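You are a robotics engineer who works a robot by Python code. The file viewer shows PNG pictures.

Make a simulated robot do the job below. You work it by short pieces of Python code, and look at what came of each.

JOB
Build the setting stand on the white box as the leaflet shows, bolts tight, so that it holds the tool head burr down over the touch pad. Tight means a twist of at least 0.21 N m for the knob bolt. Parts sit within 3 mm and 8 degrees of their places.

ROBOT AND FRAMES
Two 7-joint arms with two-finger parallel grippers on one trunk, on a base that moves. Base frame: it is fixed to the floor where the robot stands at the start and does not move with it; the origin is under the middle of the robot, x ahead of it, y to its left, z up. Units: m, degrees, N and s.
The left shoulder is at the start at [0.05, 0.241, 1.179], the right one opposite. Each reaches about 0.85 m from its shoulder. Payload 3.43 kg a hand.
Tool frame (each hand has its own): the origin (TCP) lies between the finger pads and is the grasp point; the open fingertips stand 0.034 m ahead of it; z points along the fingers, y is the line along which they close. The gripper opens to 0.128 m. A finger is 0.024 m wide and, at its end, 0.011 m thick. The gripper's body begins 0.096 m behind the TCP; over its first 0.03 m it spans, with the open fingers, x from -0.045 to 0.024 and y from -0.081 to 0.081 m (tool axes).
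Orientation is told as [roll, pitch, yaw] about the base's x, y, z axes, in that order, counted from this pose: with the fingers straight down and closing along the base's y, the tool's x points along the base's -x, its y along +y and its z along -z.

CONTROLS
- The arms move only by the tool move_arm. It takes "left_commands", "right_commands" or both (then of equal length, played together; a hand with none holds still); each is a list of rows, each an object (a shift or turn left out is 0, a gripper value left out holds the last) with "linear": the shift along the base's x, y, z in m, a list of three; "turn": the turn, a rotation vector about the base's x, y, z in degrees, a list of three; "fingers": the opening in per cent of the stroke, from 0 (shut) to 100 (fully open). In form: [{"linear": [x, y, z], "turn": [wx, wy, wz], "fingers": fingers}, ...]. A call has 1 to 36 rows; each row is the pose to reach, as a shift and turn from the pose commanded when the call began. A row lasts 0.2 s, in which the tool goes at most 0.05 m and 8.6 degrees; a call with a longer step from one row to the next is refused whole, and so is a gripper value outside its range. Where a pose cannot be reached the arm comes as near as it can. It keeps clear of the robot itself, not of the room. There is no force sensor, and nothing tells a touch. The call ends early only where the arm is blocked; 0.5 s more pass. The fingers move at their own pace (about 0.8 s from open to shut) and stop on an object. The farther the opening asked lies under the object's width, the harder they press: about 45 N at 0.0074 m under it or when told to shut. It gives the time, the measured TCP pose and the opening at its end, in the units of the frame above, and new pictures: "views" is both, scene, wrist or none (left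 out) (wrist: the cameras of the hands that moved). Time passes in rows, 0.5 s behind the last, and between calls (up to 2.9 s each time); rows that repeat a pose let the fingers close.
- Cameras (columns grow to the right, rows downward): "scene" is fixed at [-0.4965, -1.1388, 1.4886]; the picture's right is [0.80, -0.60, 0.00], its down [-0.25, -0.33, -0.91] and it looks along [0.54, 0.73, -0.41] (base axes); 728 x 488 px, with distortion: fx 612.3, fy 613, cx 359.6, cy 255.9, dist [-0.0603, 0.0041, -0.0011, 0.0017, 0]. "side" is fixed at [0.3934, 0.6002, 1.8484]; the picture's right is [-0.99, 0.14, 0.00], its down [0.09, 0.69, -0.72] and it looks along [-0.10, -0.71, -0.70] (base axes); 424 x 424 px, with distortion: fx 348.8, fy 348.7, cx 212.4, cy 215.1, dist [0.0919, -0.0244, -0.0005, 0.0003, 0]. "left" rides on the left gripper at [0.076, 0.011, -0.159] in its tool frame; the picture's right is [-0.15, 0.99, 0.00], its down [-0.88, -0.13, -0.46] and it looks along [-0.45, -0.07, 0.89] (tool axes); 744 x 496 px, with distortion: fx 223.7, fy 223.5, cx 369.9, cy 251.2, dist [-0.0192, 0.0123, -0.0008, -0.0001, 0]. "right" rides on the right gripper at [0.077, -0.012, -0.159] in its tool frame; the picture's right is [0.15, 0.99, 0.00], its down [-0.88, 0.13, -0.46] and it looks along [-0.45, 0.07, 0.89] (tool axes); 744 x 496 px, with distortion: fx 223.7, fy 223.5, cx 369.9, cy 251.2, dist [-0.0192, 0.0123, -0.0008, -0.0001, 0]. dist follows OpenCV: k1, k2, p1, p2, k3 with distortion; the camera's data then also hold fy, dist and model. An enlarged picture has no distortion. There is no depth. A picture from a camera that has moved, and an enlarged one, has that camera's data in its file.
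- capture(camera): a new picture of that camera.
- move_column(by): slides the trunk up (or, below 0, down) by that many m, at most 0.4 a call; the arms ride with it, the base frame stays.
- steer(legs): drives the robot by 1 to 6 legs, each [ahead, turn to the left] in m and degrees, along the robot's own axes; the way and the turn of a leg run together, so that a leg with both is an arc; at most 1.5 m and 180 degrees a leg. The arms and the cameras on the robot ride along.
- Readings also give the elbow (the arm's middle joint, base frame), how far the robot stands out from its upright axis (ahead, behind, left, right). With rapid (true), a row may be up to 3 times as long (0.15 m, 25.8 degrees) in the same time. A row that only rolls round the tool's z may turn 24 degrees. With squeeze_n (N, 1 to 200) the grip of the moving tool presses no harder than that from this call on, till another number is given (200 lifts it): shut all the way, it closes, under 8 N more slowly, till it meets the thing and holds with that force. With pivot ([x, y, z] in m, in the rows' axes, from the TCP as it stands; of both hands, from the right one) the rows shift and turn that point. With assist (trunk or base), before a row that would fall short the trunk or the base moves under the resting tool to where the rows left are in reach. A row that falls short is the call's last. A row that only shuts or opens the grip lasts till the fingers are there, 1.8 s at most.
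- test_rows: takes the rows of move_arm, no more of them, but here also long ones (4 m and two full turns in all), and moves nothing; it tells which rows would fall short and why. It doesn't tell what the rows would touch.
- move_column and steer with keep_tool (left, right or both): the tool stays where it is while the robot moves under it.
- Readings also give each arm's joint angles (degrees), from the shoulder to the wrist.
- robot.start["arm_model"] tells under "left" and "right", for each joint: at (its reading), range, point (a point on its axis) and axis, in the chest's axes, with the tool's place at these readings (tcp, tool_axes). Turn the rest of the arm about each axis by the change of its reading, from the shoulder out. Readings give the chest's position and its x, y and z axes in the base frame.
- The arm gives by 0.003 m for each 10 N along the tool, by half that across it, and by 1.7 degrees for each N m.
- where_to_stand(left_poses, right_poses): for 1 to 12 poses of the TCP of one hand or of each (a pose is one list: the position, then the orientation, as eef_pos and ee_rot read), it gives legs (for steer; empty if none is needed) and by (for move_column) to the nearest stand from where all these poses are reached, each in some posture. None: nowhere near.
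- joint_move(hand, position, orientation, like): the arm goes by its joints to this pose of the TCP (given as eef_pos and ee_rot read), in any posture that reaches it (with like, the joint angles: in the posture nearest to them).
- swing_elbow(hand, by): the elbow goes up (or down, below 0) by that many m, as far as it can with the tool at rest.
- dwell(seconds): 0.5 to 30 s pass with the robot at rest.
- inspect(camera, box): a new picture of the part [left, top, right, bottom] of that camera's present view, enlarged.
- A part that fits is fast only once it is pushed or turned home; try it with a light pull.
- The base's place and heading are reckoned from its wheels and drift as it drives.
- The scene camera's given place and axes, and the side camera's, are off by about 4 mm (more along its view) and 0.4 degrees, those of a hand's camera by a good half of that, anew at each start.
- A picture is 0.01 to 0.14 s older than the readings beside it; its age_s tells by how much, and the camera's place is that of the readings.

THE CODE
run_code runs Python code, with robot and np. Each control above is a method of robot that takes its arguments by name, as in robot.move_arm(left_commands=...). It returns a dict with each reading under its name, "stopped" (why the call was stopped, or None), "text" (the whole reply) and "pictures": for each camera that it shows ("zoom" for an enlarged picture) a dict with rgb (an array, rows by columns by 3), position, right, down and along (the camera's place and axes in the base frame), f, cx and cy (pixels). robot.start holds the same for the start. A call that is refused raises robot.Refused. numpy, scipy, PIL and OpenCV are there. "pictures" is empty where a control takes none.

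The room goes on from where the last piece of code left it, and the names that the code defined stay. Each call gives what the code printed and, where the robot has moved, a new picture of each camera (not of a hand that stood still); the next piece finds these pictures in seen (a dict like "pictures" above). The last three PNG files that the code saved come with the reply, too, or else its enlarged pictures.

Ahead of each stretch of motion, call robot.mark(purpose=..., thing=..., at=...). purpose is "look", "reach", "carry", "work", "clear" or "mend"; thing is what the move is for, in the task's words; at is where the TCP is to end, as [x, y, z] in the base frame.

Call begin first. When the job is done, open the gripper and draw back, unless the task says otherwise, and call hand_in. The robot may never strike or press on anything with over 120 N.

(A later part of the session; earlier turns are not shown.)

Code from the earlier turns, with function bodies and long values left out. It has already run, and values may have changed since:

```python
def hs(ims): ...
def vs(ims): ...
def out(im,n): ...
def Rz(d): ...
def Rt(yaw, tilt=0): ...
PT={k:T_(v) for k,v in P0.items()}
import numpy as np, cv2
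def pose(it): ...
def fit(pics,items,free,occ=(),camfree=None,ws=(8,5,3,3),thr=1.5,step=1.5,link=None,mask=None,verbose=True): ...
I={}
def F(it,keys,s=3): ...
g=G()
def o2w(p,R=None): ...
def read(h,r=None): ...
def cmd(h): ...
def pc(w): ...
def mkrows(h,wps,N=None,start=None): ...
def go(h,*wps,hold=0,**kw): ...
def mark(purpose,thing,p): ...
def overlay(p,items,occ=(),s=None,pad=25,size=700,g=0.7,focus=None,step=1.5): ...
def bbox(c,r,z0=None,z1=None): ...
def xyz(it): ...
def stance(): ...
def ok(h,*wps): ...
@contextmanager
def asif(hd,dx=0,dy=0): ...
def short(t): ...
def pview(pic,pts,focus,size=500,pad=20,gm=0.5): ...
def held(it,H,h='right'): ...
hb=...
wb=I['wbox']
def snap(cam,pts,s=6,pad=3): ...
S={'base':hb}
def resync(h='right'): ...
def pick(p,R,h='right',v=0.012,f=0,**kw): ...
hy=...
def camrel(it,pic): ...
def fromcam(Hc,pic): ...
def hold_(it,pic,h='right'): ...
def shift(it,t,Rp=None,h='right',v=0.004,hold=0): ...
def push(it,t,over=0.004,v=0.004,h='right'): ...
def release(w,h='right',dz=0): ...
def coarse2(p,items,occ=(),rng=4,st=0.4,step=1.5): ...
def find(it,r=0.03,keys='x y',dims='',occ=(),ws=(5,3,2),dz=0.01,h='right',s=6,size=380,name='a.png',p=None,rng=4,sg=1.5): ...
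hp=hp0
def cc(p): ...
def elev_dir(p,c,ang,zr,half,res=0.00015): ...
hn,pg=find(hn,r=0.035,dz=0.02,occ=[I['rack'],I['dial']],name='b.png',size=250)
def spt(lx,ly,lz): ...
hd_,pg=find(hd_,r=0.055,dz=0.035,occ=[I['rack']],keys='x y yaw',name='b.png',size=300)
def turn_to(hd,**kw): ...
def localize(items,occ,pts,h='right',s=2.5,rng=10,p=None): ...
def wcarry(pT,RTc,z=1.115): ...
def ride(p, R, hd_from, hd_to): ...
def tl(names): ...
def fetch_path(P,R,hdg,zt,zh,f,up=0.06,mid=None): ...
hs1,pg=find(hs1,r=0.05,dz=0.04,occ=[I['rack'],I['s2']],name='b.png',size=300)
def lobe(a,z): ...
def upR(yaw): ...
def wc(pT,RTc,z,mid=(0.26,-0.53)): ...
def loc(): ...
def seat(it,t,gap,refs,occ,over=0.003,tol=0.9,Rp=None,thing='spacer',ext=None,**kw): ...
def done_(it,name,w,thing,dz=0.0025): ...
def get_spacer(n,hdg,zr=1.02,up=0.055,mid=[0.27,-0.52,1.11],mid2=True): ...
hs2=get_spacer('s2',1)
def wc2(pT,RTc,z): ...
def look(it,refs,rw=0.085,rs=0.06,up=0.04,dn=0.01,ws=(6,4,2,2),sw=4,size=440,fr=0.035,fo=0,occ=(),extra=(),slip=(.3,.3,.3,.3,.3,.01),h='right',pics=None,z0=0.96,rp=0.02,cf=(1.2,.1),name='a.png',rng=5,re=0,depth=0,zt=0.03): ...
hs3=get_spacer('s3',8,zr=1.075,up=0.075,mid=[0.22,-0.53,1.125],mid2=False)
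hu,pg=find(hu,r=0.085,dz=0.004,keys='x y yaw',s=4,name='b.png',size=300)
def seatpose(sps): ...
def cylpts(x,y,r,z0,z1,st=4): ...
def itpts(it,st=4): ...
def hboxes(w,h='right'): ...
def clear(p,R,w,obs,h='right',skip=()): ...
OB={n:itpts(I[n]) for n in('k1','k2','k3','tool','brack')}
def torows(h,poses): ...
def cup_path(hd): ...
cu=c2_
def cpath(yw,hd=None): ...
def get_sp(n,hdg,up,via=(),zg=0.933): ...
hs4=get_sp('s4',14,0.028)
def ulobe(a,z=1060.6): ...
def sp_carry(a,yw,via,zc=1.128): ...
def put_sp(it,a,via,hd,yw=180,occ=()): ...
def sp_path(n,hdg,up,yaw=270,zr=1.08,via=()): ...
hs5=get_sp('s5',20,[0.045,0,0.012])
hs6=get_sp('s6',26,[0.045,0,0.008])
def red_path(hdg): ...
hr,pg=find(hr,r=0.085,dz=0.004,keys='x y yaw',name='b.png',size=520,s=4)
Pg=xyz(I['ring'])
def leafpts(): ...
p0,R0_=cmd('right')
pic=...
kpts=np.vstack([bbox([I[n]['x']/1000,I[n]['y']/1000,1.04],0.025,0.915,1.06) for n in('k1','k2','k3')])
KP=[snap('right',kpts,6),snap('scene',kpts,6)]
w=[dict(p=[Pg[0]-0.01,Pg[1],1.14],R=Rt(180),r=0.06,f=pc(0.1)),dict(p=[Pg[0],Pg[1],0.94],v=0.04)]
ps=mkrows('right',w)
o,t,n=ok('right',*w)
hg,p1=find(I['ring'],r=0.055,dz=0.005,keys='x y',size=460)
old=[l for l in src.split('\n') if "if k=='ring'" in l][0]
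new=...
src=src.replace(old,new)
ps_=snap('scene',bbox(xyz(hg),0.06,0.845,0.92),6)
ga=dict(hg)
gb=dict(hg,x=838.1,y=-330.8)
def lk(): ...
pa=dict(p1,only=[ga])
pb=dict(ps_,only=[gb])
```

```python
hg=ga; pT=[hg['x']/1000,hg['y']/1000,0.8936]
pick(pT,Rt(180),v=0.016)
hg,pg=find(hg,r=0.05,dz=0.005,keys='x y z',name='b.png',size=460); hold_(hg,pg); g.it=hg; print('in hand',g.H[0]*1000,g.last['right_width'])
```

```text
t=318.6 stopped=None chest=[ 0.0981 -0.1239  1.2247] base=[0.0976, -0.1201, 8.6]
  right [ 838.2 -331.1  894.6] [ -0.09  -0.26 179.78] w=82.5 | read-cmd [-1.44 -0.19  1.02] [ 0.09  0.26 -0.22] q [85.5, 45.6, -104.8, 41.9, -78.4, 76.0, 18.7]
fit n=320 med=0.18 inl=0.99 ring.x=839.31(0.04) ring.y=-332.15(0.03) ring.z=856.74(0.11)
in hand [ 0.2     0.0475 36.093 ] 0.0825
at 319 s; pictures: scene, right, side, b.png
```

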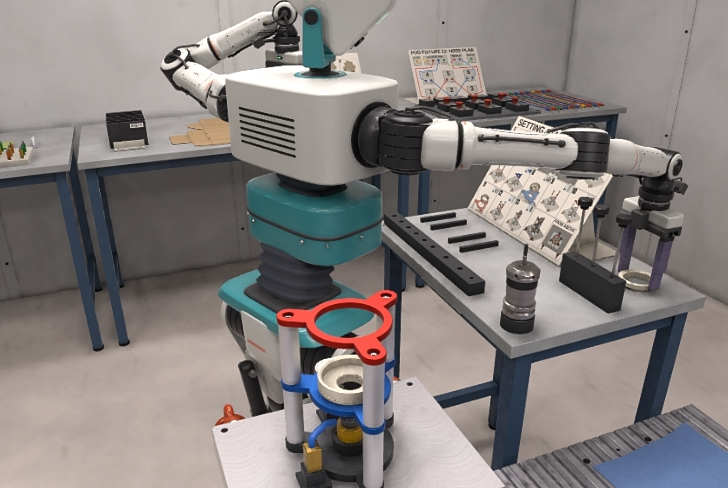

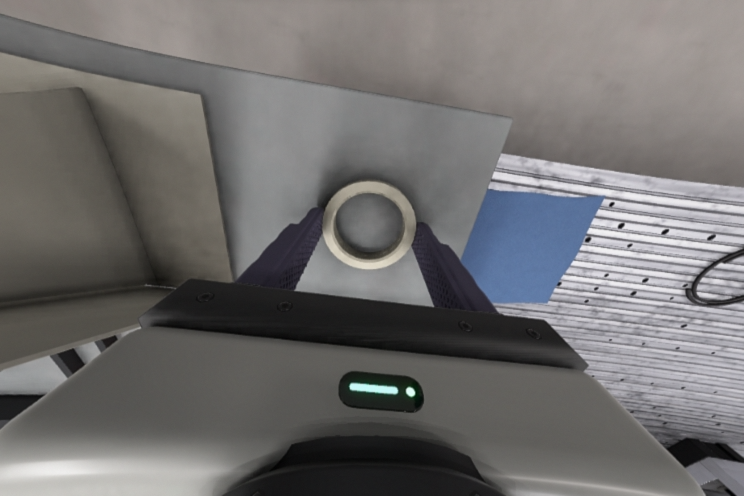

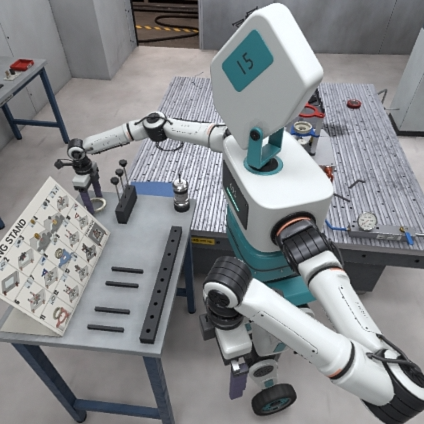

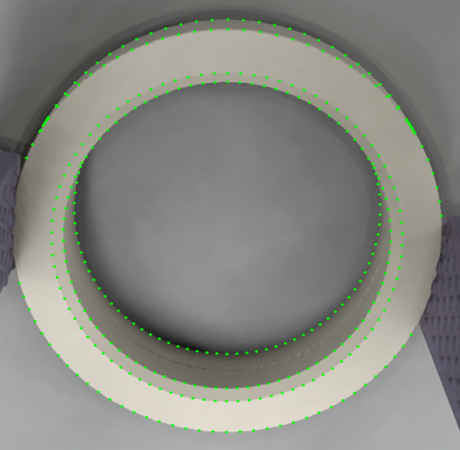

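```python
tG=np.array([hr['x'],hr['y'],1147.1])/1000
RTc=upR(95); pT=tG+[0,0,0.0077+0.019]-RTc@g.H[0]; hd=-61
pa,Ra=ride(pT,RTc,stance()[2],hd); p0,_=cmd('right'); print(pT,pa)
w=[dict(p=p0+[0,0,0.008],v=0.008,r=0.002),dict(p=[p0[0]-0.01,p0[1],1.15],r=0.05),dict(p=pa,R=Ra)]
dd=Ra.T@np.array([0,0,1.]); o,t,n=ok('right',*w,dict(p=pa-[0,0,0.032])); assert o,t
print([ (round(p[2]*1000),min(v[0] for v in clear(p,R,0.084,OB).values())) for p,R,f in mkrows('right',w)])
mark('carry','cream ring',pT-[0,0,0.0267])
go('right',*w); turn_to(hd)
pic=snap('right',np.vstack([bbox(xyz(hb),0.2,0.96,0.97),bbox(xyz(hb),0.09,1.1,1.16)]),2.5)
localize([wb,hr,hu],[held(hg,g.H),hb,hs1,hs2,hs3,hs4,hs5,hs6,cu,hn,hd_],None,p=pic,rng=14); resync()
GREF=[hr,hs4,hs5,hs6,hu,cu,hb,wb,hs1,hs2,hs3]
GK=dict(dn=0.01,up=0.012,rs=0.085,rp=0.05,fr=0.075,fo=0,size=480,cf=(1.5,0.2),rw=0.13,sw=3,zt=0.19)
look(hg,GREF,occ=[hp,hn,hd_,hy],slip=(.3,.3,.3,.5,.5,.01),depth=1.0,rng=5,extra=F(hr,'x y z',.5)+F(hr,'yaw',.3),**GK)
```

```text
[ 0.0087 -0.6927  1.2099] [ 0.6972 -0.2796  1.2099]
[(901, 56.4), (919, 56.4), (952, 56.5), (996, 56.9), (1039, 64.3), (1083, 81.8), (1125, 88.9), (1160, 99.0), (1178, 98.8), (1195, 106.7), (1205, 117.3), (1210, 121.9)]
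t=321.4 stopped=None chest=[ 0.0978 -0.1249  1.2239] base=[0.0976, -0.1201, 8.6]
  right [ 695.7 -282.2 1214.2] [ -0.09  -0.56 178.78] w=82.5 | read-cmd [-1.53 -2.65  4.32] [ 0.12  0.22 -0.1 ] q [130.8, 56.7, -107.8, 81.3, -70.2, 110.1, 49.1]
t=325.5 stopped=None chest=[ 0.0981 -0.1249  1.2239] base=[0.0978, -0.1227, -74.3]
  left [ 602.4 -165.8 1164.2] [  0.13  -0.13 -59.02] w=127.8 | read-cmd [0. 0. 0.] [0. 0. 0.] q [157.3, 83.2, -123.3, 121.7, -65.4, 114.5, -137.5]
  right [  14.4 -695.  1211.4] [-0.14 -0.48 95.68] w=82.5 | read-cmd [0. 0. 0.] [0. 0. 0.] q [130.6, 56.7, -107.7, 81.1, -70.3, 110.1, 49.0]
stance [  0.1235  -0.1039 -61.9228   1.2233]
fit n=585 med=0.29 inl=0.91 D.x=-5.11(1.00) D.y=-8.52(0.57) D.yaw=-2.13(0.08)
  cam 0 [ 0.05 -0.31  0.63] [-0.022 -0.003 -0.012]
  D change [-1.97, -0.21, 0.25] score 2.27 stance [  0.1215  -0.1041 -61.6773   1.2233]
fit n=3758 med=0.38 inl=0.87 cam.tx=-0.37(0.20) cam.ty=-0.37(0.23) cam.tz=1.28(0.18) cam.ax=0.03(0.04) cam.ay=0.02(0.03) cam.az=-0.02(0.04) slip.x=0.09(0.06) slip.y=-0.05(0.11) slip.z=-0.02(0.27) slip.rx=-0.07(0.08) slip.ry=0.06(0.09) slip.yaw=0.00(0.01) slip.d=0.17(0.32) red.x=8.95(0.07) red.y=-692.40(0.14) red.z=1138.60(0.10) red.yaw=-89.94(0.05)
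  part [  -2.85 -690.75 1174.01] rx ry yaw [  0.17  -0.12 -85.84] inhand [ 0.2 -0.  36.3]
at 325 s; pictures: scene, right, left, side, a.png
```

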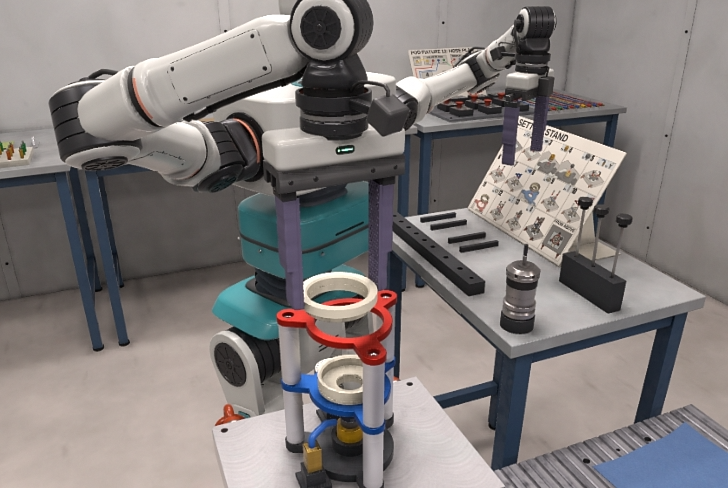

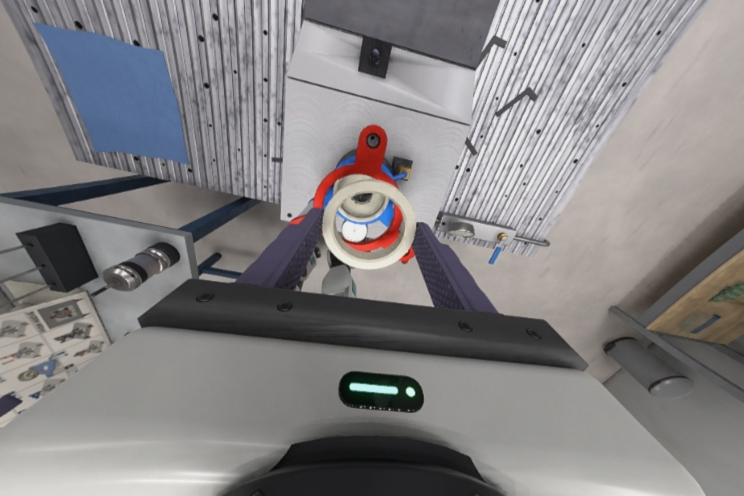

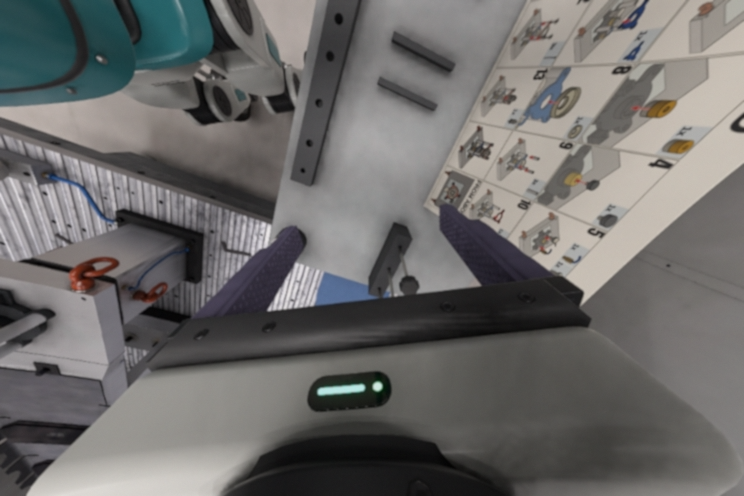

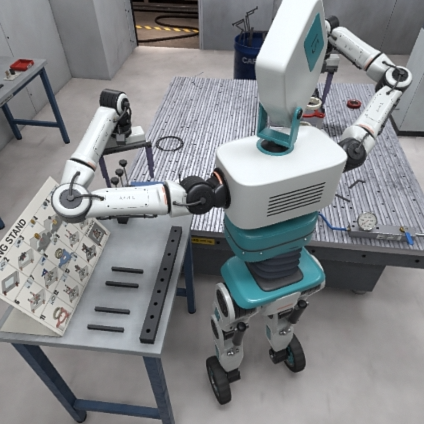

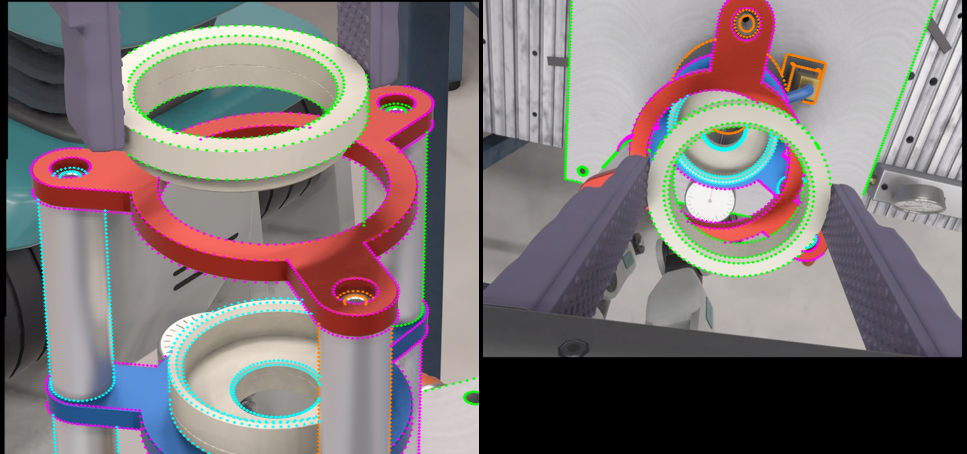

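```python
tG=np.array([hr['x'],hr['y'],hr['z']+8])/1000
r_=seat(hg,tG,0.0105,GREF,[hp,hn,hd_,hy],thing='cream ring',tol=1.1,ext=F(hr,'x y',.5)+F(hr,'yaw',.3),**GK); print(r_)
```

```text
t=326.9 stopped=None chest=[ 0.098  -0.125   1.2239] base=[0.0978, -0.1227, -74.3]
  right [   8.6 -691.3 1194.5] [-0.14 -0.48 94.02] w=82.5 | read-cmd [-0.07  1.38 -0.19] [ 0.05 -0.1   0.02] q [128.5, 56.3, -107.8, 82.6, -70.5, 107.5, 50.5]
fit n=3635 med=0.39 inl=0.86 cam.tx=-1.51(0.14) cam.ty=-1.10(0.16) cam.tz=0.36(0.14) cam.ax=0.02(0.03) cam.ay=0.15(0.03) cam.az=-0.13(0.04) slip.x=0.02(0.05) slip.y=-0.07(0.07) slip.z=0.08(0.13) slip.rx=0.02(0.08) slip.ry=0.07(0.10) slip.yaw=0.00(0.01)
  part [   9.21 -692.06 1156.71] rx ry yaw [  0.16  -0.12 -85.76] inhand [ 0.3 -0.  36.2]
err [0.2577 0.3426]
t=328.1 stopped=None chest=[ 0.098  -0.1245  1.2241] base=[0.0978, -0.1227, -74.3]
  right [   7.7 -690.8 1184.5] [-0.04 -0.18 94.02] w=82.5 | read-cmd [-0.73  2.23  2.92] [-0.25 -0.02  0.02] q [127.7, 57.2, -108.0, 84.2, -71.2, 106.3, 50.9]
fit n=3475 med=0.37 inl=0.87 cam.tx=-1.06(0.16) cam.ty=-0.43(0.18) cam.tz=0.52(0.15) cam.ax=0.02(0.04) cam.ay=-0.03(0.03) cam.az=-0.14(0.04) slip.x=0.02(0.05) slip.y=0.00(0.07) slip.z=0.00(0.14) slip.rx=-0.08(0.08) slip.ry=0.02(0.10) slip.yaw=0.00(0.10) red.x=8.80(0.06) red.y=-692.57(0.07) red.yaw=-89.97(0.05)
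  part [   8.36 -692.21 1146.79] rx ry yaw [ -0.14  -0.06 -85.76] inhand [ 0.3 -0.  36.2]
end err [-0.5878  0.1984  0.1935]
True
at 328 s; pictures: scene, right, side, a.png, b.png
```

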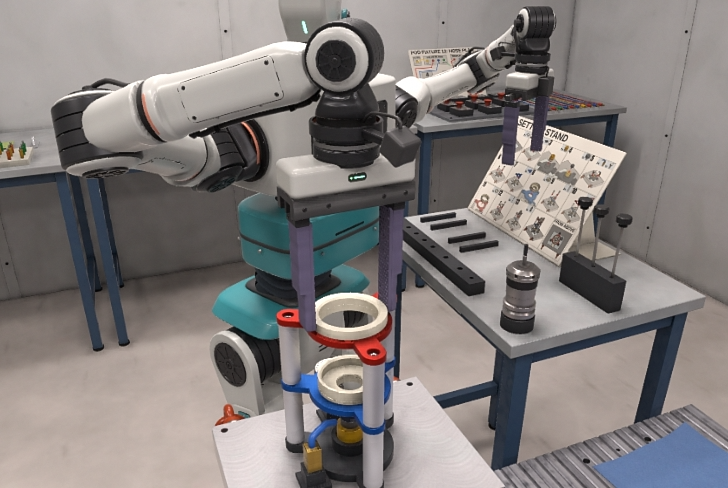

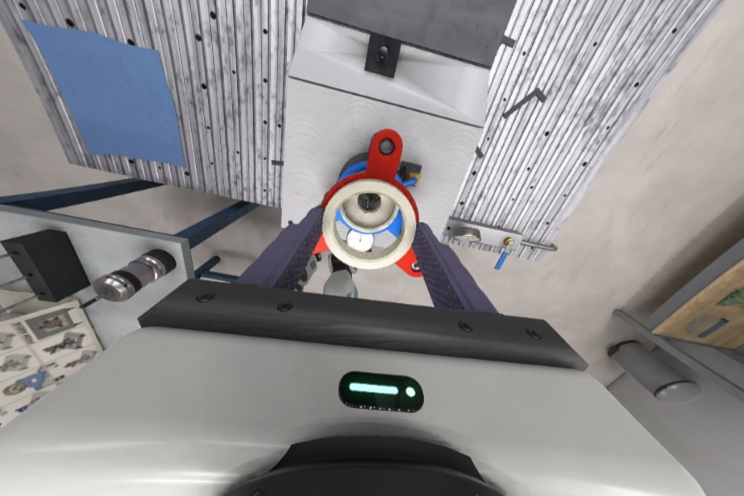

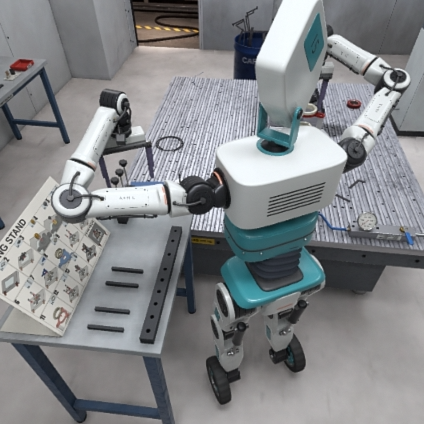

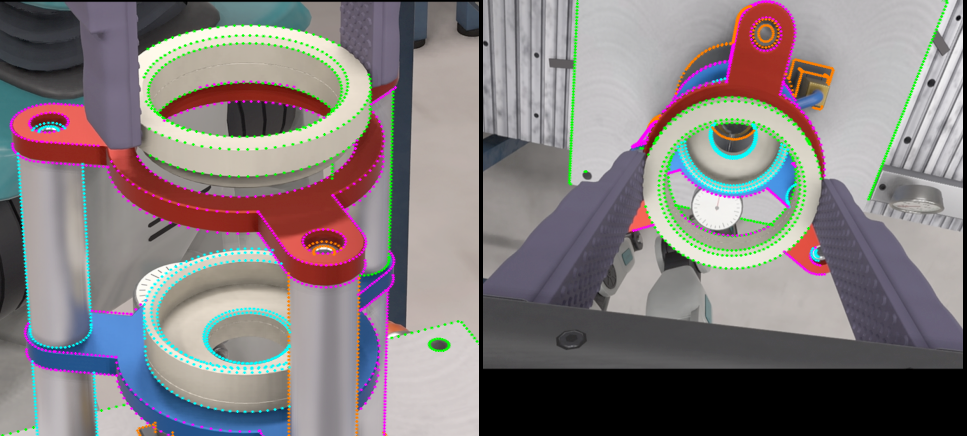

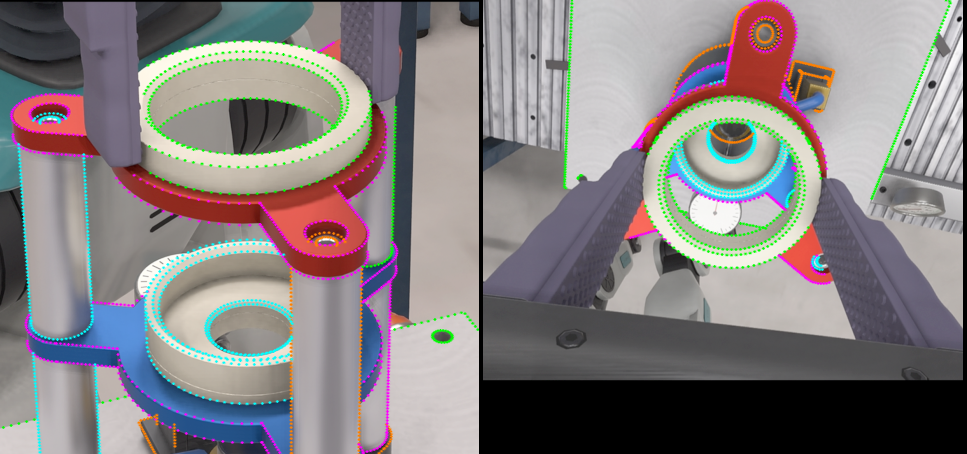

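```python
hg['z']=1146.8
done_(hg,'ring',0.097,'cream ring')
top=lambda n:bbox([I[n]['x']/1000,I[n]['y']/1000,1.047],0.019,1.03,1.056)
a=[pview(KP[0],None,top(n),size=330,pad=8,gm=0.5) for n in('k1','k2','k3')]
b=[pview(KP[1],None,top(n),size=330,pad=8,gm=0.5) for n in('k1','k2','k3')]
out(vs([hs([np.asarray(x) for x in a]),hs([np.asarray(x) for x in b])]),'a.png')
```

```text
t=329.0 stopped=None chest=[ 0.0979 -0.1249  1.2239] base=[0.0978, -0.1227, -74.3]
  right [   6.8 -691.5 1184.8] [-0.04 -0.18 94.02] w=96.5 | read-cmd [-1.6   1.52  0.72] [-0.25 -0.02  0.02] q [127.7, 57.3, -107.9, 84.4, -71.2, 106.2, 51.0]
at 329 s; pictures: scene, right, side, z.png, a.png
```

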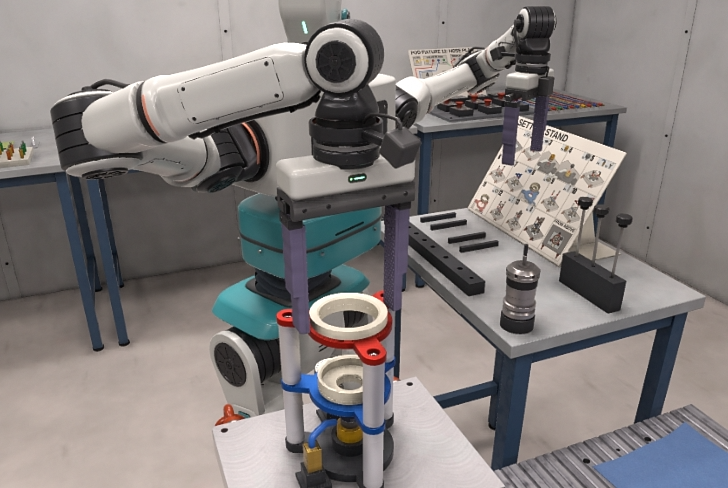

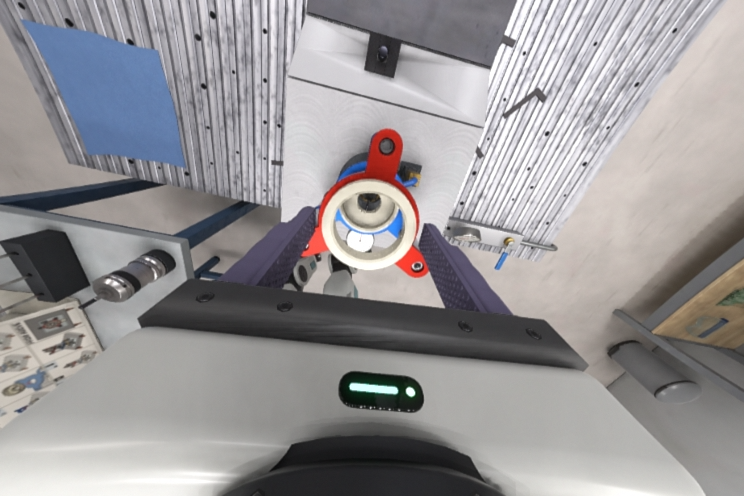

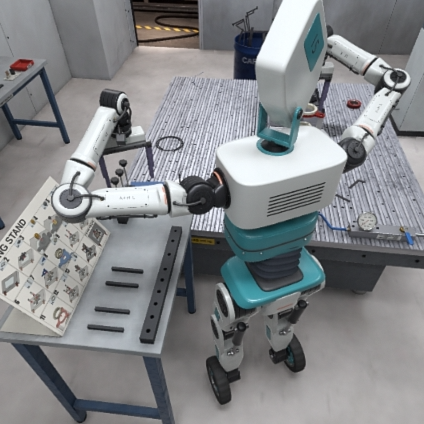

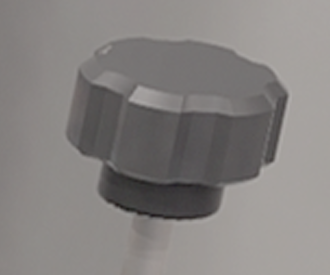

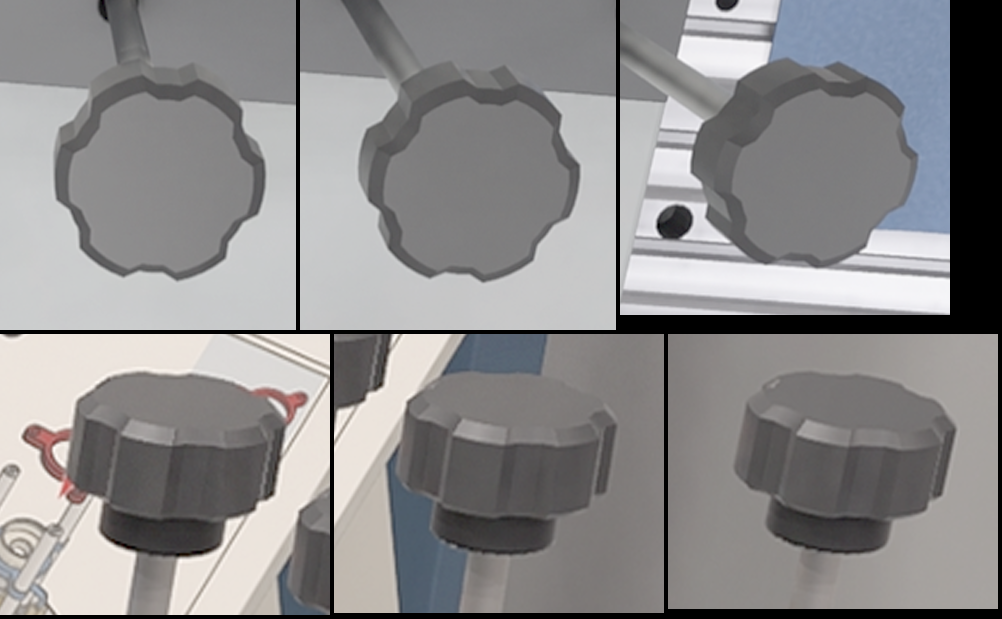

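```python
old=[l for l in src.split('\n') if "if k=='bolt'" in l][0]
new='''    if k=='bolt':
        o=[('t',0,0,d['r'],0,-d['l']+d.get('ct',0),0,'s'+d.get('et','')),('t',0,0,d['rc'],0,0,d['hc'],'os'),('t',0,0,d['R']-d.get('dp',0)-.1,0,d['hc'],d['h']-d.get('c',0),''),('t',0,0,d['R']-d.get('dp',0)-d.get('c',0),0,d['hc'],d['h'],'')]
        if 'dp' in d:
            for z,dr in((d['h'],d['c']),(d['h']-d['c'],0),(d['hc'],0)):
                V=[((d['R']-dr-q)*np.cos(np.radians(60*i+a)),(d['R']-dr-q)*np.sin(np.radians(60*i+a)),z) for i in range(6) for a,q in((-d['a'],0),(0,0),(d['a'],0),(30-d['b'],d['dp']),(30+d['b'],d['dp']))]
                o.append(('p',V))
        return o'''
src=src.replace(old,new)
src=src.replace("        if q[0]=='t':\n            _,x,y,ro","        if q[0]=='p':\n            V=np.array(q[1]);V2=np.roll(V,-1,0);P.append((V+V2)/2);T.append((V2-V)/np.linalg.norm(V2-V,axis=1)[:,None])\n        elif q[0]=='t':\n            _,x,y,ro")
src=src.replace("        z0,z1=q[5],q[6]; k=np.nonzero","        if q[0]=='p': continue\n        z0,z1=q[5],q[6]; k=np.nonzero")
exec(src)
_itpts=itpts
def itpts(it,st=4):
    if it['k']=='bolt':
        t,R=pose(it); return np.vstack([cylpts(0,0,it['r'],-it['l'],0,st),cylpts(0,0,it['rc'],0,it['hc'],st),cylpts(0,0,it['R'],it['hc'],it['h'],st)])@R.T+t
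    return _itpts(it,st)
I['brack'].update(y=-327.3,hy=79.5)
KS=[]
for n,hn_ in(('k1','h1'),('k2','h2'),('k3','h3')):
    d=(np.array(PT[n])-np.array(PT[hn_])); d/=d[2]
    I[n].update(z=1033.,x=PT[n][0]*1000-21*d[0],y=PT[n][1]*1000-21*d[1],rx=-np.degrees(d[1]),ry=np.degrees(d[0]),yaw=30,dp=1.5,c=2,a=14,b=7,h=21.5,hc=7); KS.append(I[n])
def lk():
    for k in 'R dp c a b h hc rc r z'.split(): KS[1][k]=KS[2][k]=KS[0][k]
fr=[f for k in KS for f in F(k,'x y',1.5)+F(k,'rx ry',.5)+F(k,'yaw',6)]
fit(KP,KS,fr+F(KS[0],'z',1),occ=[I['brack']],link=lk,ws=(9,6,4),camfree={1:[.001]*3+[.001]*3})
ps_,cf_=fit(KP,KS,fr+F(KS[0],'z R dp c h hc rc r',.7)+F(KS[0],'a b',2),occ=[I['brack']],link=lk,ws=(6,4,3,2),camfree={1:[.001]*3+[.001]*3})
out(vs([hs([overlay(p,[k],focus=top(k['n']),size=330,pad=8,g=0.5) for k in KS]) for p in ps_]),'a.png')
```

```text
fit n=1051 med=0.27 inl=0.82 k1.x=701.77(0.12) k1.y=-275.62(0.08) k1.rx=0.75(0.09) k1.ry=-0.34(0.16) k1.yaw=29.80(0.72) k2.x=700.21(0.17) k2.y=-326.14(0.15) k2.rx=-0.61(0.24) k2.ry=-0.87(0.27) k2.yaw=29.95(0.76) k3.x=704.58(0.12) k3.y=-385.43(0.19) k3.rx=0.52(0.19) k3.ry=0.83(0.13) k3.yaw=29.84(0.79) k1.z=1033.49(0.46)
  cam 1 [ 0.14 -0.06  0.02] [-0.014  0.015 -0.002]
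fit n=1005 med=0.21 inl=0.93 k1.x=701.71(0.13) k1.y=-275.65(0.08) k1.rx=0.75(0.10) k1.ry=-0.32(0.17) k1.yaw=29.84(0.73) k2.x=700.15(0.17) k2.y=-326.20(0.15) k2.rx=-0.59(0.24) k2.ry=-0.86(0.27) k2.yaw=29.92(0.77) k3.x=704.53(0.13) k3.y=-385.52(0.19) k3.rx=0.61(0.19) k3.ry=0.78(0.13) k3.yaw=29.86(0.81) k1.z=1033.27(0.48) k1.R=14.98(0.07) k1.dp=1.39(0.11) k1.c=1.87(0.07) k1.h=21.42(0.17) k1.hc=7.91(0.21) k1.rc=8.80(0.14) k1.r=2.96(0.03) k1.a=13.98(1.12) k1.b=7.04(1.81)
  cam 1 [0.17 0.05 0.07] [-0.016  0.012  0.001]
at 329 s; pictures: a.png
```

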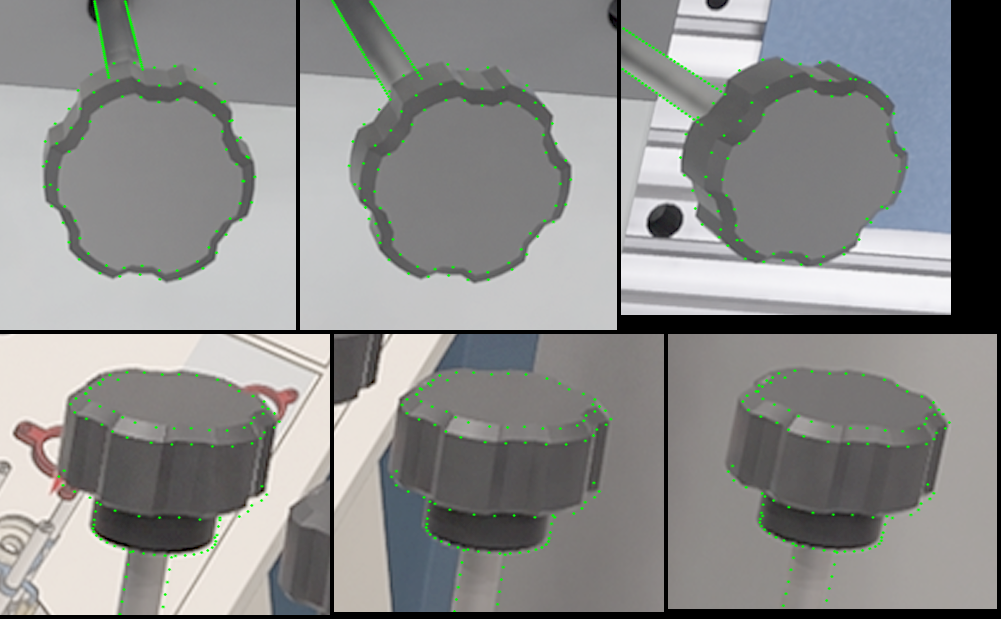

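```python
def rlobe(a,z):
    t,R=pose(hr); p=t+Rz(hr['yaw'])@np.array([68*np.cos(np.radians(a)),68*np.sin(np.radians(a)),0])/1000; p[2]=z; return p
print([k for k in g.last if 'stand' in k or 'out' in k], g.last['text'][:1500])
for dx,dy in((0,0),(0.02,-0.05)):
  for hd in(-35,-45,-50,-55,-60):
    s=''
    for a in(0,120,240):
        with asif(hd,dx,dy):
            P=rlobe(a,1.368); p0,R0_=cmd('right'); st=stance(); pm=np.array([st[0],st[1],0])+Rz(hd)@np.array([0.46,-0.22,0])+[0,0,1.30]
            o,t,n=ok('right',dict(p=pm,R=Rt(hd+200),r=0.05),dict(p=P,R=Rt(180),r=0.001),dict(p=rlobe(a,1.185),r=0.001))
            s+=' | %d %s %s'%(a,o,'' if o else short(t)[-75:])
    print(dx,dy,hd,s)
```

```text
["right joints allow a turn about the tool's z of", 'stands out'] time_s: 329.0
left_eef_pos: [0.5469, -0.303, 1.1646]
left_ee_rot: [0.1, -0.1, -73.3]
left_width: 0.1278
left_joint angles: [157.3, 83.2, -123.3, 121.6, -65.3, 114.5, -137.5]
left_elbow: [0.6449, -0.0532, 1.2694]
right_eef_pos: [-0.1422, -0.673, 1.1854]
right_ee_rot: [0.0, -0.2, 81.4]
right_width: 0.0965
right_joint angles: [127.7, 57.3, -107.9, 84.4, -71.2, 106.2, 51.0]
right_elbow: [-0.3206, -0.4507, 1.3303]
right joints allow a turn about the tool's z of: [120.0, -220.0]
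trunk travel left (down, up): [-0.395, 0.006]
robot x, y, heading: [0.0978, -0.1227, -74.3]
stands out: [0.561, 0.28, 0.611, 0.557]
chest position: [0.0979, -0.1249, 1.2239]
chest axes: [[0.2724, -0.9622, 0.0], [0.9622, 0.2724, 0.0], [0.0, 0.0, 1.0]]
0 0 -35  | 0 False  20, 21 (row 12: joint 1, 3, 6 at its end; short by 0.034 m and 1.0 degrees | 120 False 17, 18, 19 (row 11: joint 1, 6 at its end; short by 0.019 m and 1.0 degrees | 240 False 19, 20, 21 (row 11: joint 1, 6 at its end; short by 0.035 m and 1.0 degrees
0 0 -45  | 0 False 13, 14, 15 (row 12: joint 3, 6 at its end; short by 0.013 m and 1.0 degrees | 120 False w 12, 13 (row 12: joint 1, 3, 6 at its end; short by 0.04 m and 4.0 degrees | 240 False 17, 18, 19 (row 11: joint 1, 6 at its end; short by 0.026 m and 2.0 degrees
0 0 -50  | 0 False row 12, 13 (row 12: joint 3, 6 at its end; short by 0.024 m and 2.0 degrees | 120 True  | 240 False 17, 18, 19 (row 12: joint 1, 6 at its end; short by 0.034 m and 3.0 degrees
0 0 -55  | 0 False row 12, 13 (row 12: joint 3, 6 at its end; short by 0.022 m and 3.0 degrees | 120 True  | 240 False  14, 15 (row 12: joint 1, 3, 6 at its end; short by 0.019 m and 2.0 degrees
0 0 -60  | 0 False row 11, 12 (row 11: joint 3, 6 at its end; short by 0.01 m and 2.0 degrees | 120 True  | 240 False row 12 (row 12: joint 3, 6 at its end; short by 0.011 m and 2.0 degrees
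0.02 -0.05 -35  | 0 False 19, 20, 21 (row 11: joint 1, 6 at its end; short by 0.011 m and 0.0 degrees | 120 False 17, 18, 19 (row 11: joint 1, 6 at its end; short by 0.033 m and 2.0 degrees | 240 False 19, 20, 21 (row 11: joint 1, 6 at its end; short by 0.045 m and 1.0 degrees
0.02 -0.05 -45  | 0 False  18, 19 (row 12: joint 1, 3, 6 at its end; short by 0.024 m and 2.0 degrees | 120 False 15, 16, 17 (row 11: joint 1, 6 at its end; short by 0.034 m and 3.0 degrees | 240 False 18, 19, 20 (row 11: joint 1, 6 at its end; short by 0.021 m and 1.0 degrees
0.02 -0.05 -50  | 0 False 12, 13, 14 (row 12: joint 3, 6 at its end; short by 0.024 m and 2.0 degrees | 120 False 11, 12, 13 (row 11: joint 1, 6 at its end; short by 0.004 m and 0.0 degrees | 240 False 17, 18, 19 (row 11: joint 1, 6 at its end; short by 0.018 m and 2.0 degrees
0.02 -0.05 -55  | 0 False row 12 (row 12: joint 3, 6 at its end; short by 0.023 m and 3.0 degrees | 120 True  | 240 False 16, 17, 18 (row 11: joint 1, 6 at its end; short by 0.014 m and 2.0 degrees
0.02 -0.05 -60  | 0 True  | 120 True  | 240 False 12, 13, 14 (row 11: joint 1, 6 at its end; short by 0.006 m and 1.0 degrees
at 329 s; pictures: scene, side
```

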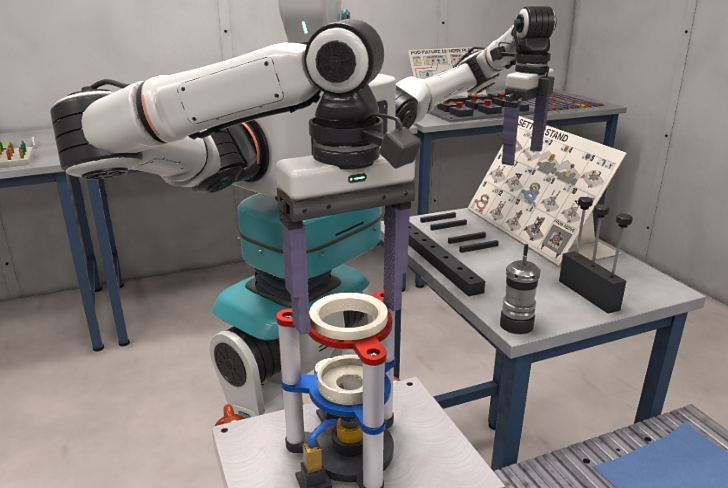

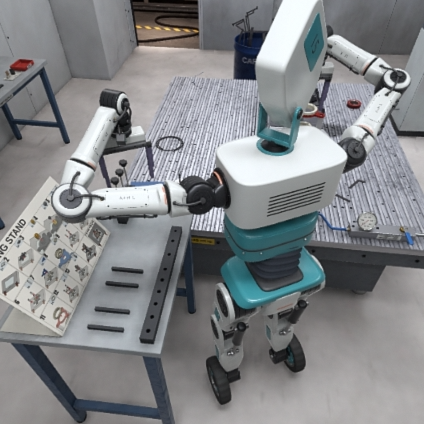

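```python
def ktcp(c,R,s=0.027): return np.array(c)-s*R[:,2]
for th in(15,22):
  for hd in(-40,-48,-56,-64):
    s=''
    for a in(0,120,240):
        with asif(hd):
            R=Rt(262,th); P=ktcp(rlobe(a,1.147+0.182+0.014+0.022),R); st=stance(); pm=np.array([st[0],st[1],0])+Rz(hd)@np.array([0.52,-0.2,0])+[0,0,1.30]
            o,t,n=ok('right',dict(p=pm,R=Rt(hd+300,th),r=0.05),dict(p=P,R=R,r=0.001),dict(p=ktcp(rlobe(a,1.158),R),r=0.001))
            s+=' | %d %s %s'%(a,o,'' if o else short(t)[-65:])
    print(th,hd,s)
```

```text
15 -40  | 0 False 4 (row 26: joint 1, 6 at its end; short by 0.01 m and 0.0 degrees | 120 False  (row 25: joint 1, 6 at its end; short by 0.035 m and 0.0 degrees | 240 False 5 (row 25: joint 1, 6 at its end; short by 0.02 m and 0.0 degrees
15 -48  | 0 True  | 120 False  (row 25: joint 1, 6 at its end; short by 0.004 m and 0.0 degrees | 240 False  (row 25: joint 1, 6 at its end; short by 0.023 m and 1.0 degrees
15 -56  | 0 True  | 120 True  | 240 False 8 (row 26: joint 1, 6 at its end; short by 0.03 m and 2.0 degrees
15 -64  | 0 True  | 120 True  | 240 True 
22 -40  | 0 False  (row 26: joint 1, 6 at its end; short by 0.012 m and 0.0 degrees | 120 False  (row 25: joint 1, 6 at its end; short by 0.034 m and 0.0 degrees | 240 False 5 (row 25: joint 1, 6 at its end; short by 0.02 m and 0.0 degrees
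22 -48  | 0 True  | 120 False 6 (row 26: joint 1, 6 at its end; short by 0.01 m and 0.0 degrees | 240 False  (row 25: joint 1, 6 at its end; short by 0.023 m and 1.0 degrees
22 -56  | 0 True  | 120 True  | 240 False  (row 26: joint 1, 6 at its end; short by 0.028 m and 2.0 degrees
22 -64  | 0 True  | 120 True  | 240 True
at 329 s; pictures: scene, side
```

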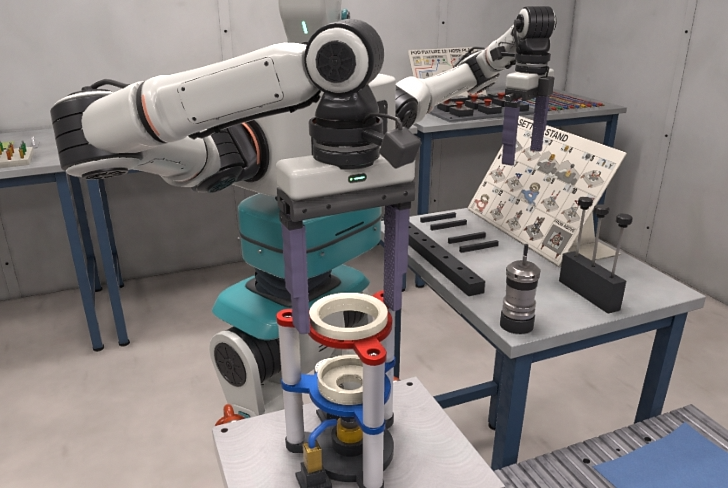

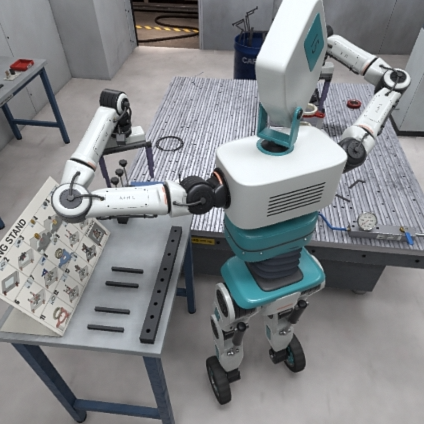

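```python
th=18
for hd in(-64,-68,-72,-76):
    s=''
    for a in(0,120,240):
        with asif(hd):
            R=Rt(262,th); P=ktcp(rlobe(a,1.147+0.182+0.014+0.035),R); st=stance(); pm=np.array([st[0],st[1],0])+Rz(hd)@np.array([0.52,-0.2,0])+[0,0,1.30]
            o,t,n=ok('right',dict(p=pm,R=Rt(hd+300,th),r=0.05),dict(p=P,R=R,r=0.001),dict(p=ktcp(rlobe(a,1.15),R),r=0.001))
            s+=' | %d %s %s'%(a,o,'' if o else short(t)[-65:])
    print(th,hd,s)
def kc(it): t,R=pose(it); return t+R[:,2]*0.0142
for yp in(300,330):
  for hd in(-20,-14,-8,-2):
    s=''
    for n_ in('k3','k2','k1'):
        with asif(hd):
            R=Rt(yp,th); P=ktcp(kc(I[n_]),R); p0,_=cmd('right')
            o,t,n=ok('right',dict(p=p0+[0,0,0.02]),dict(p=P+[-0.03,0,0.1],R=Rt(200,th/2)),dict(p=P+[0,0,0.06],R=R,r=0.001),dict(p=P,r=0.001),dict(p=P+[0,0,0.10],r=0.001),dict(p=P+[-0.07,0,0.25]))
            s+=' | %s %s %s'%(n_,o,'' if o else short(t)[-65:])
    print(yp,hd,s)
OB={n:itpts(I[n],2.5) for n in('k1','k2','k3')}
for yp in(270,300,315,330):
    print(yp,[clear(ktcp(kc(I[n_]),Rt(yp,th)),Rt(yp,th),0.040,{k:v for k,v in OB.items() if k!=n_}) for n_ in('k1','k2','k3')])
```

```text
18 -64  | 0 True  | 120 True  | 240 True 
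18 -68  | 0 True  | 120 True  | 240 True 
18 -72  | 0 False  (row 24: joint 4, 6 at its end; short by 0.008 m and 1.0 degrees | 120 True  | 240 True 
18 -76  | 0 False 5 (row 25: the arm is stretched; short by 0.022 m and 6.0 degrees | 120 True  | 240 True 
300 -20  | k3 False 0 (row 9: joint 4, 6 at its end; short by 0.018 m and 3.0 degrees | k2 False , 31 (row 9: joint 6 at its end; short by 0.005 m and 1.0 degrees | k1 False the tool turned by [-6.0, -13.0, 5.0] degrees about the base axes
300 -14  | k3 False , 13 (row 9: joint 6 at its end; short by 0.006 m and 2.0 degrees | k2 False  13 (row 10: joint 6 at its end; short by 0.009 m and 7.0 degrees | k1 False  31 (row 10: joint 6 at its end; short by 0.017 m and 4.0 degrees
300 -8  | k3 True  | k2 True  | k1 True 
300 -2  | k3 True  | k2 True  | k1 True 
330 -20  | k3 False 8 (row 9: joint 4, 6 at its end; short by 0.013 m and 2.0 degrees | k2 False  26 (row 10: joint 6 at its end; short by 0.033 m and 8.0 degrees | k1 False 5 (row 10: the arm is stretched; short by 0.029 m and 5.0 degrees
330 -14  | k3 False  10 (row 10: joint 6 at its end; short by 0.008 m and 6.0 degrees | k2 True  | k1 False  24 (row 10: joint 6 at its end; short by 0.014 m and 6.0 degrees
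330 -8  | k3 True  | k2 True  | k1 True 
330 -2  | k3 True  | k2 True  | k1 True 
270 [{'k2': (26.1, 'f-'), 'k3': (82.7, 'f+')}, {'k1': (23.8, 'f+'), 'k3': (33.5, 'f+')}, {'k1': (76.6, 'f-u'), 'k2': (30.5, 'f-u')}]
300 [{'k2': (14.2, 'f-'), 'k3': (70.7, 'f-')}, {'k1': (12.1, 'f+'), 'k3': (25.4, 'f-')}, {'k1': (63.7, 'f+u'), 'k2': (23.0, 'f+')}]
315 [{'k2': (6.7, 'f-'), 'k3': (64.8, 'f-')}, {'k1': (5.1, 'f+'), 'k3': (17.9, 'f-')}, {'k1': (56.9, 'f+u'), 'k2': (15.9, 'f+')}]
330 [{'k2': (2.0, 'f-'), 'k3': (61.5, 'f-')}, {'k1': (0.9, 'f+'), 'k3': (12.3, 'f-')}, {'k1': (53.7, 'f+u'), 'k2': (11.1, 'f+')}]
at 329 s; pictures: scene, side
```

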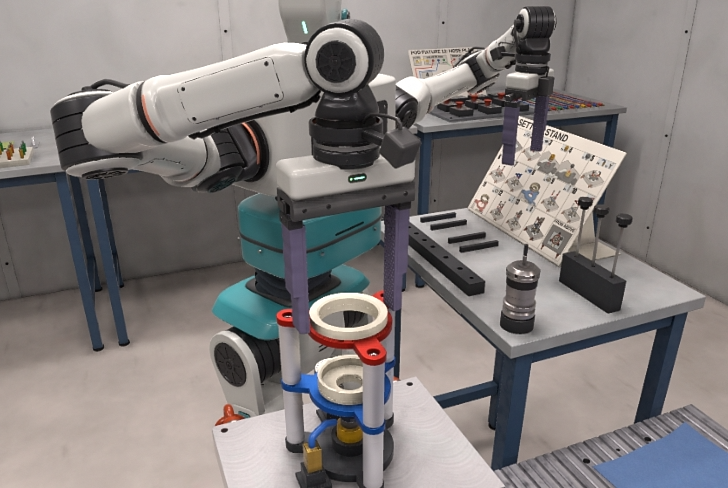

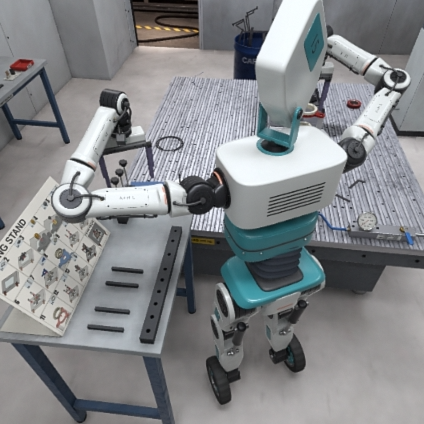

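```python
TH=18
def bolt_over(n,yp,hd,first):
    R=Rt(yp,TH); P=ktcp(kc(I[n]),R); pa,Ra=ride(P+[0,0,0.085],R,stance()[2],hd); p0,R0_=cmd('right')
    return first+[dict(p=pa,R=Ra,f=pc(0.042))],P
p0,R0_=cmd('right')
w,P=bolt_over('k3',330,-3,[dict(p=p0+[0,0,0.026],r=0.006,v=0.03),dict(p=[0.11,-0.715,1.21],R=Rt(200,TH*0.6),r=0.03)])
o,t,n=ok('right',*w); print(o,n,w[-1]['p'],'' if o else t); assert o
STO={n:itpts(S[n]) for n in('red','ring','s6','s5')}
print([min(v[0] for v in clear(p,R,0.097,STO).values()) for p,R,f in mkrows('right',w)])
```

```text
True 26 [ 0.1839 -0.7406  1.1582] 
[8.7, 20.0, 19.9, 20.2, 20.4, 20.8, 21.5, 22.5, 24.6, 27.8, 28.1, 28.5, 28.9, 29.3, 29.7, 27.4, 23.2, 22.3, 25.6, 32.3, 40.6, 46.2, 53.5, 60.9, 65.9, 68.3]
at 329 s; pictures: scene, side
```

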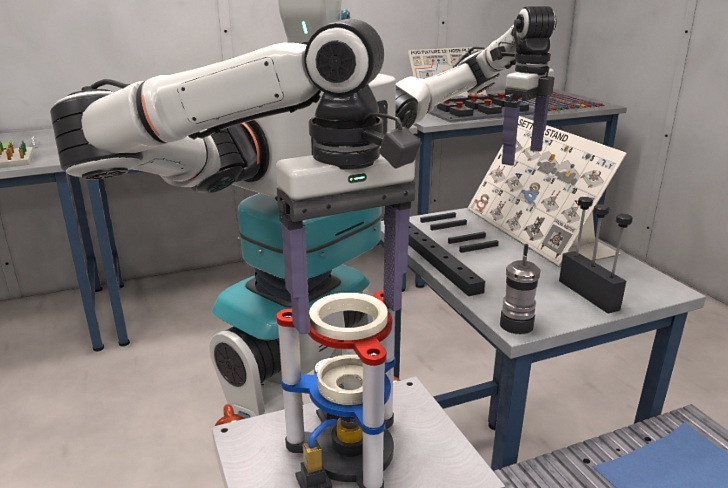

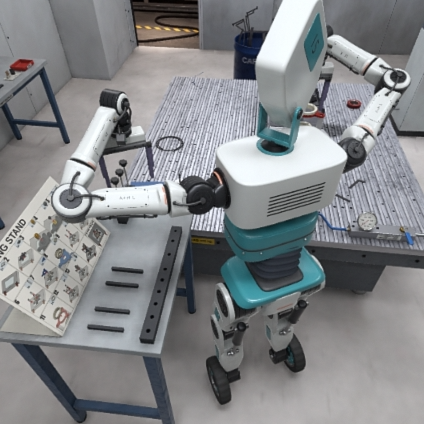

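```python
mark('reach','knob bolt',P)
go('right',*w); turn_to(-3)
def locb():
    ks=[I[k] for k in g.bolts]
    pic=snap('right',np.vstack([bbox([0.703,-0.33,0.9],0.10,0.85,1.06),bbox([0.48,-0.15,0.86],0.1,0.85,0.88),bbox([0.485,-0.372,0.86],0.04,0.85,0.88)]),2.5)
    localize([I['brack'],I['rack'],I['holder']]+ks,[I['tool'],I['table']],None,p=pic,rng=8); resync(); return pic
g.bolts=['k1','k2','k3']
pic=locb(); out(overlay(pic,[I['brack'],I['rack'],I['holder']]+[I[k] for k in g.bolts],occ=[I['tool']],size=600),'c.png')
def findk(it,name='a.png',keys='x y'):
    p=snap('right',np.vstack([bbox(xyz(it),0.022,it['z']/1000,it['z']/1000+0.024),bbox(xyz(it)-pose(it)[1][:,2]*0.12,0.012)]),6); y=dict(it); oc=[I['brack']]+[I[k] for k in g.bolts if k!=it['n']]
    sh=coarse2(p,[y],oc,4); y['x']+=sh[0]; y['y']+=sh[1]
    fit([p],[y],F(y,keys,1.5)+F(y,'z',1.0)+F(y,'rx ry',.4)+F(y,'yaw',3),occ=oc,ws=(5,3,2)); out(overlay(p,[y],occ=oc,size=460,g=0.5),name); return y,p
b3,p1=findk(I['k3']); print(cmd('right')[0])
```

```text
t=334.6 stopped=None chest=[ 0.098  -0.1248  1.2237] base=[0.0978, -0.1227, -74.3]
  right [ 182.4 -738.6 1158.7] [ -0.06 -17.91 -88.59] w=41.9 | read-cmd [-1.49  1.99  0.51] [0.08 0.06 0.07] q [118.5, 34.0, -106.1, 77.6, -84.0, 88.9, -112.3]
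t=337.6 stopped=None chest=[ 0.0979 -0.1254  1.2237] base=[0.0971, -0.123, -16.7]
  left [ 441.5  257.  1164.8] [ 0.29 -0.04 -2.98] w=127.8 | read-cmd [0. 0. 0.] [0. 0. 0.] q [157.2, 83.3, -123.2, 121.7, -65.3, 114.6, -137.4]
  right [ 691.1 -394.8 1159.3] [  0.11 -17.94 -31.18] w=41.9 | read-cmd [0. 0. 0.] [0. 0. 0.] q [118.4, 34.0, -106.0, 77.4, -84.0, 88.9, -112.3]
stance [ 0.1213 -0.1047 -2.7525  1.2231]
fit n=539 med=0.37 inl=0.87 D.x=-4.26(0.72) D.y=-9.34(1.28) D.yaw=-0.95(0.12)
  cam 0 [ 0.03 -0.14  0.14] [-0.029  0.019  0.026]
  D change [0.85, -0.82, -0.15] score 2.44 stance [ 0.1222 -0.1056 -2.8993  1.2231]
fit n=152 med=0.13 inl=0.93 k3.x=704.84(0.40) k3.y=-385.75(0.20) k3.z=1033.29(0.77) k3.rx=0.74(0.17) k3.ry=0.69(0.33) k3.yaw=30.09(0.94)
[ 0.6983 -0.3824  1.1581]
at 338 s; pictures: scene, right, left, side, c.png, a.png
```

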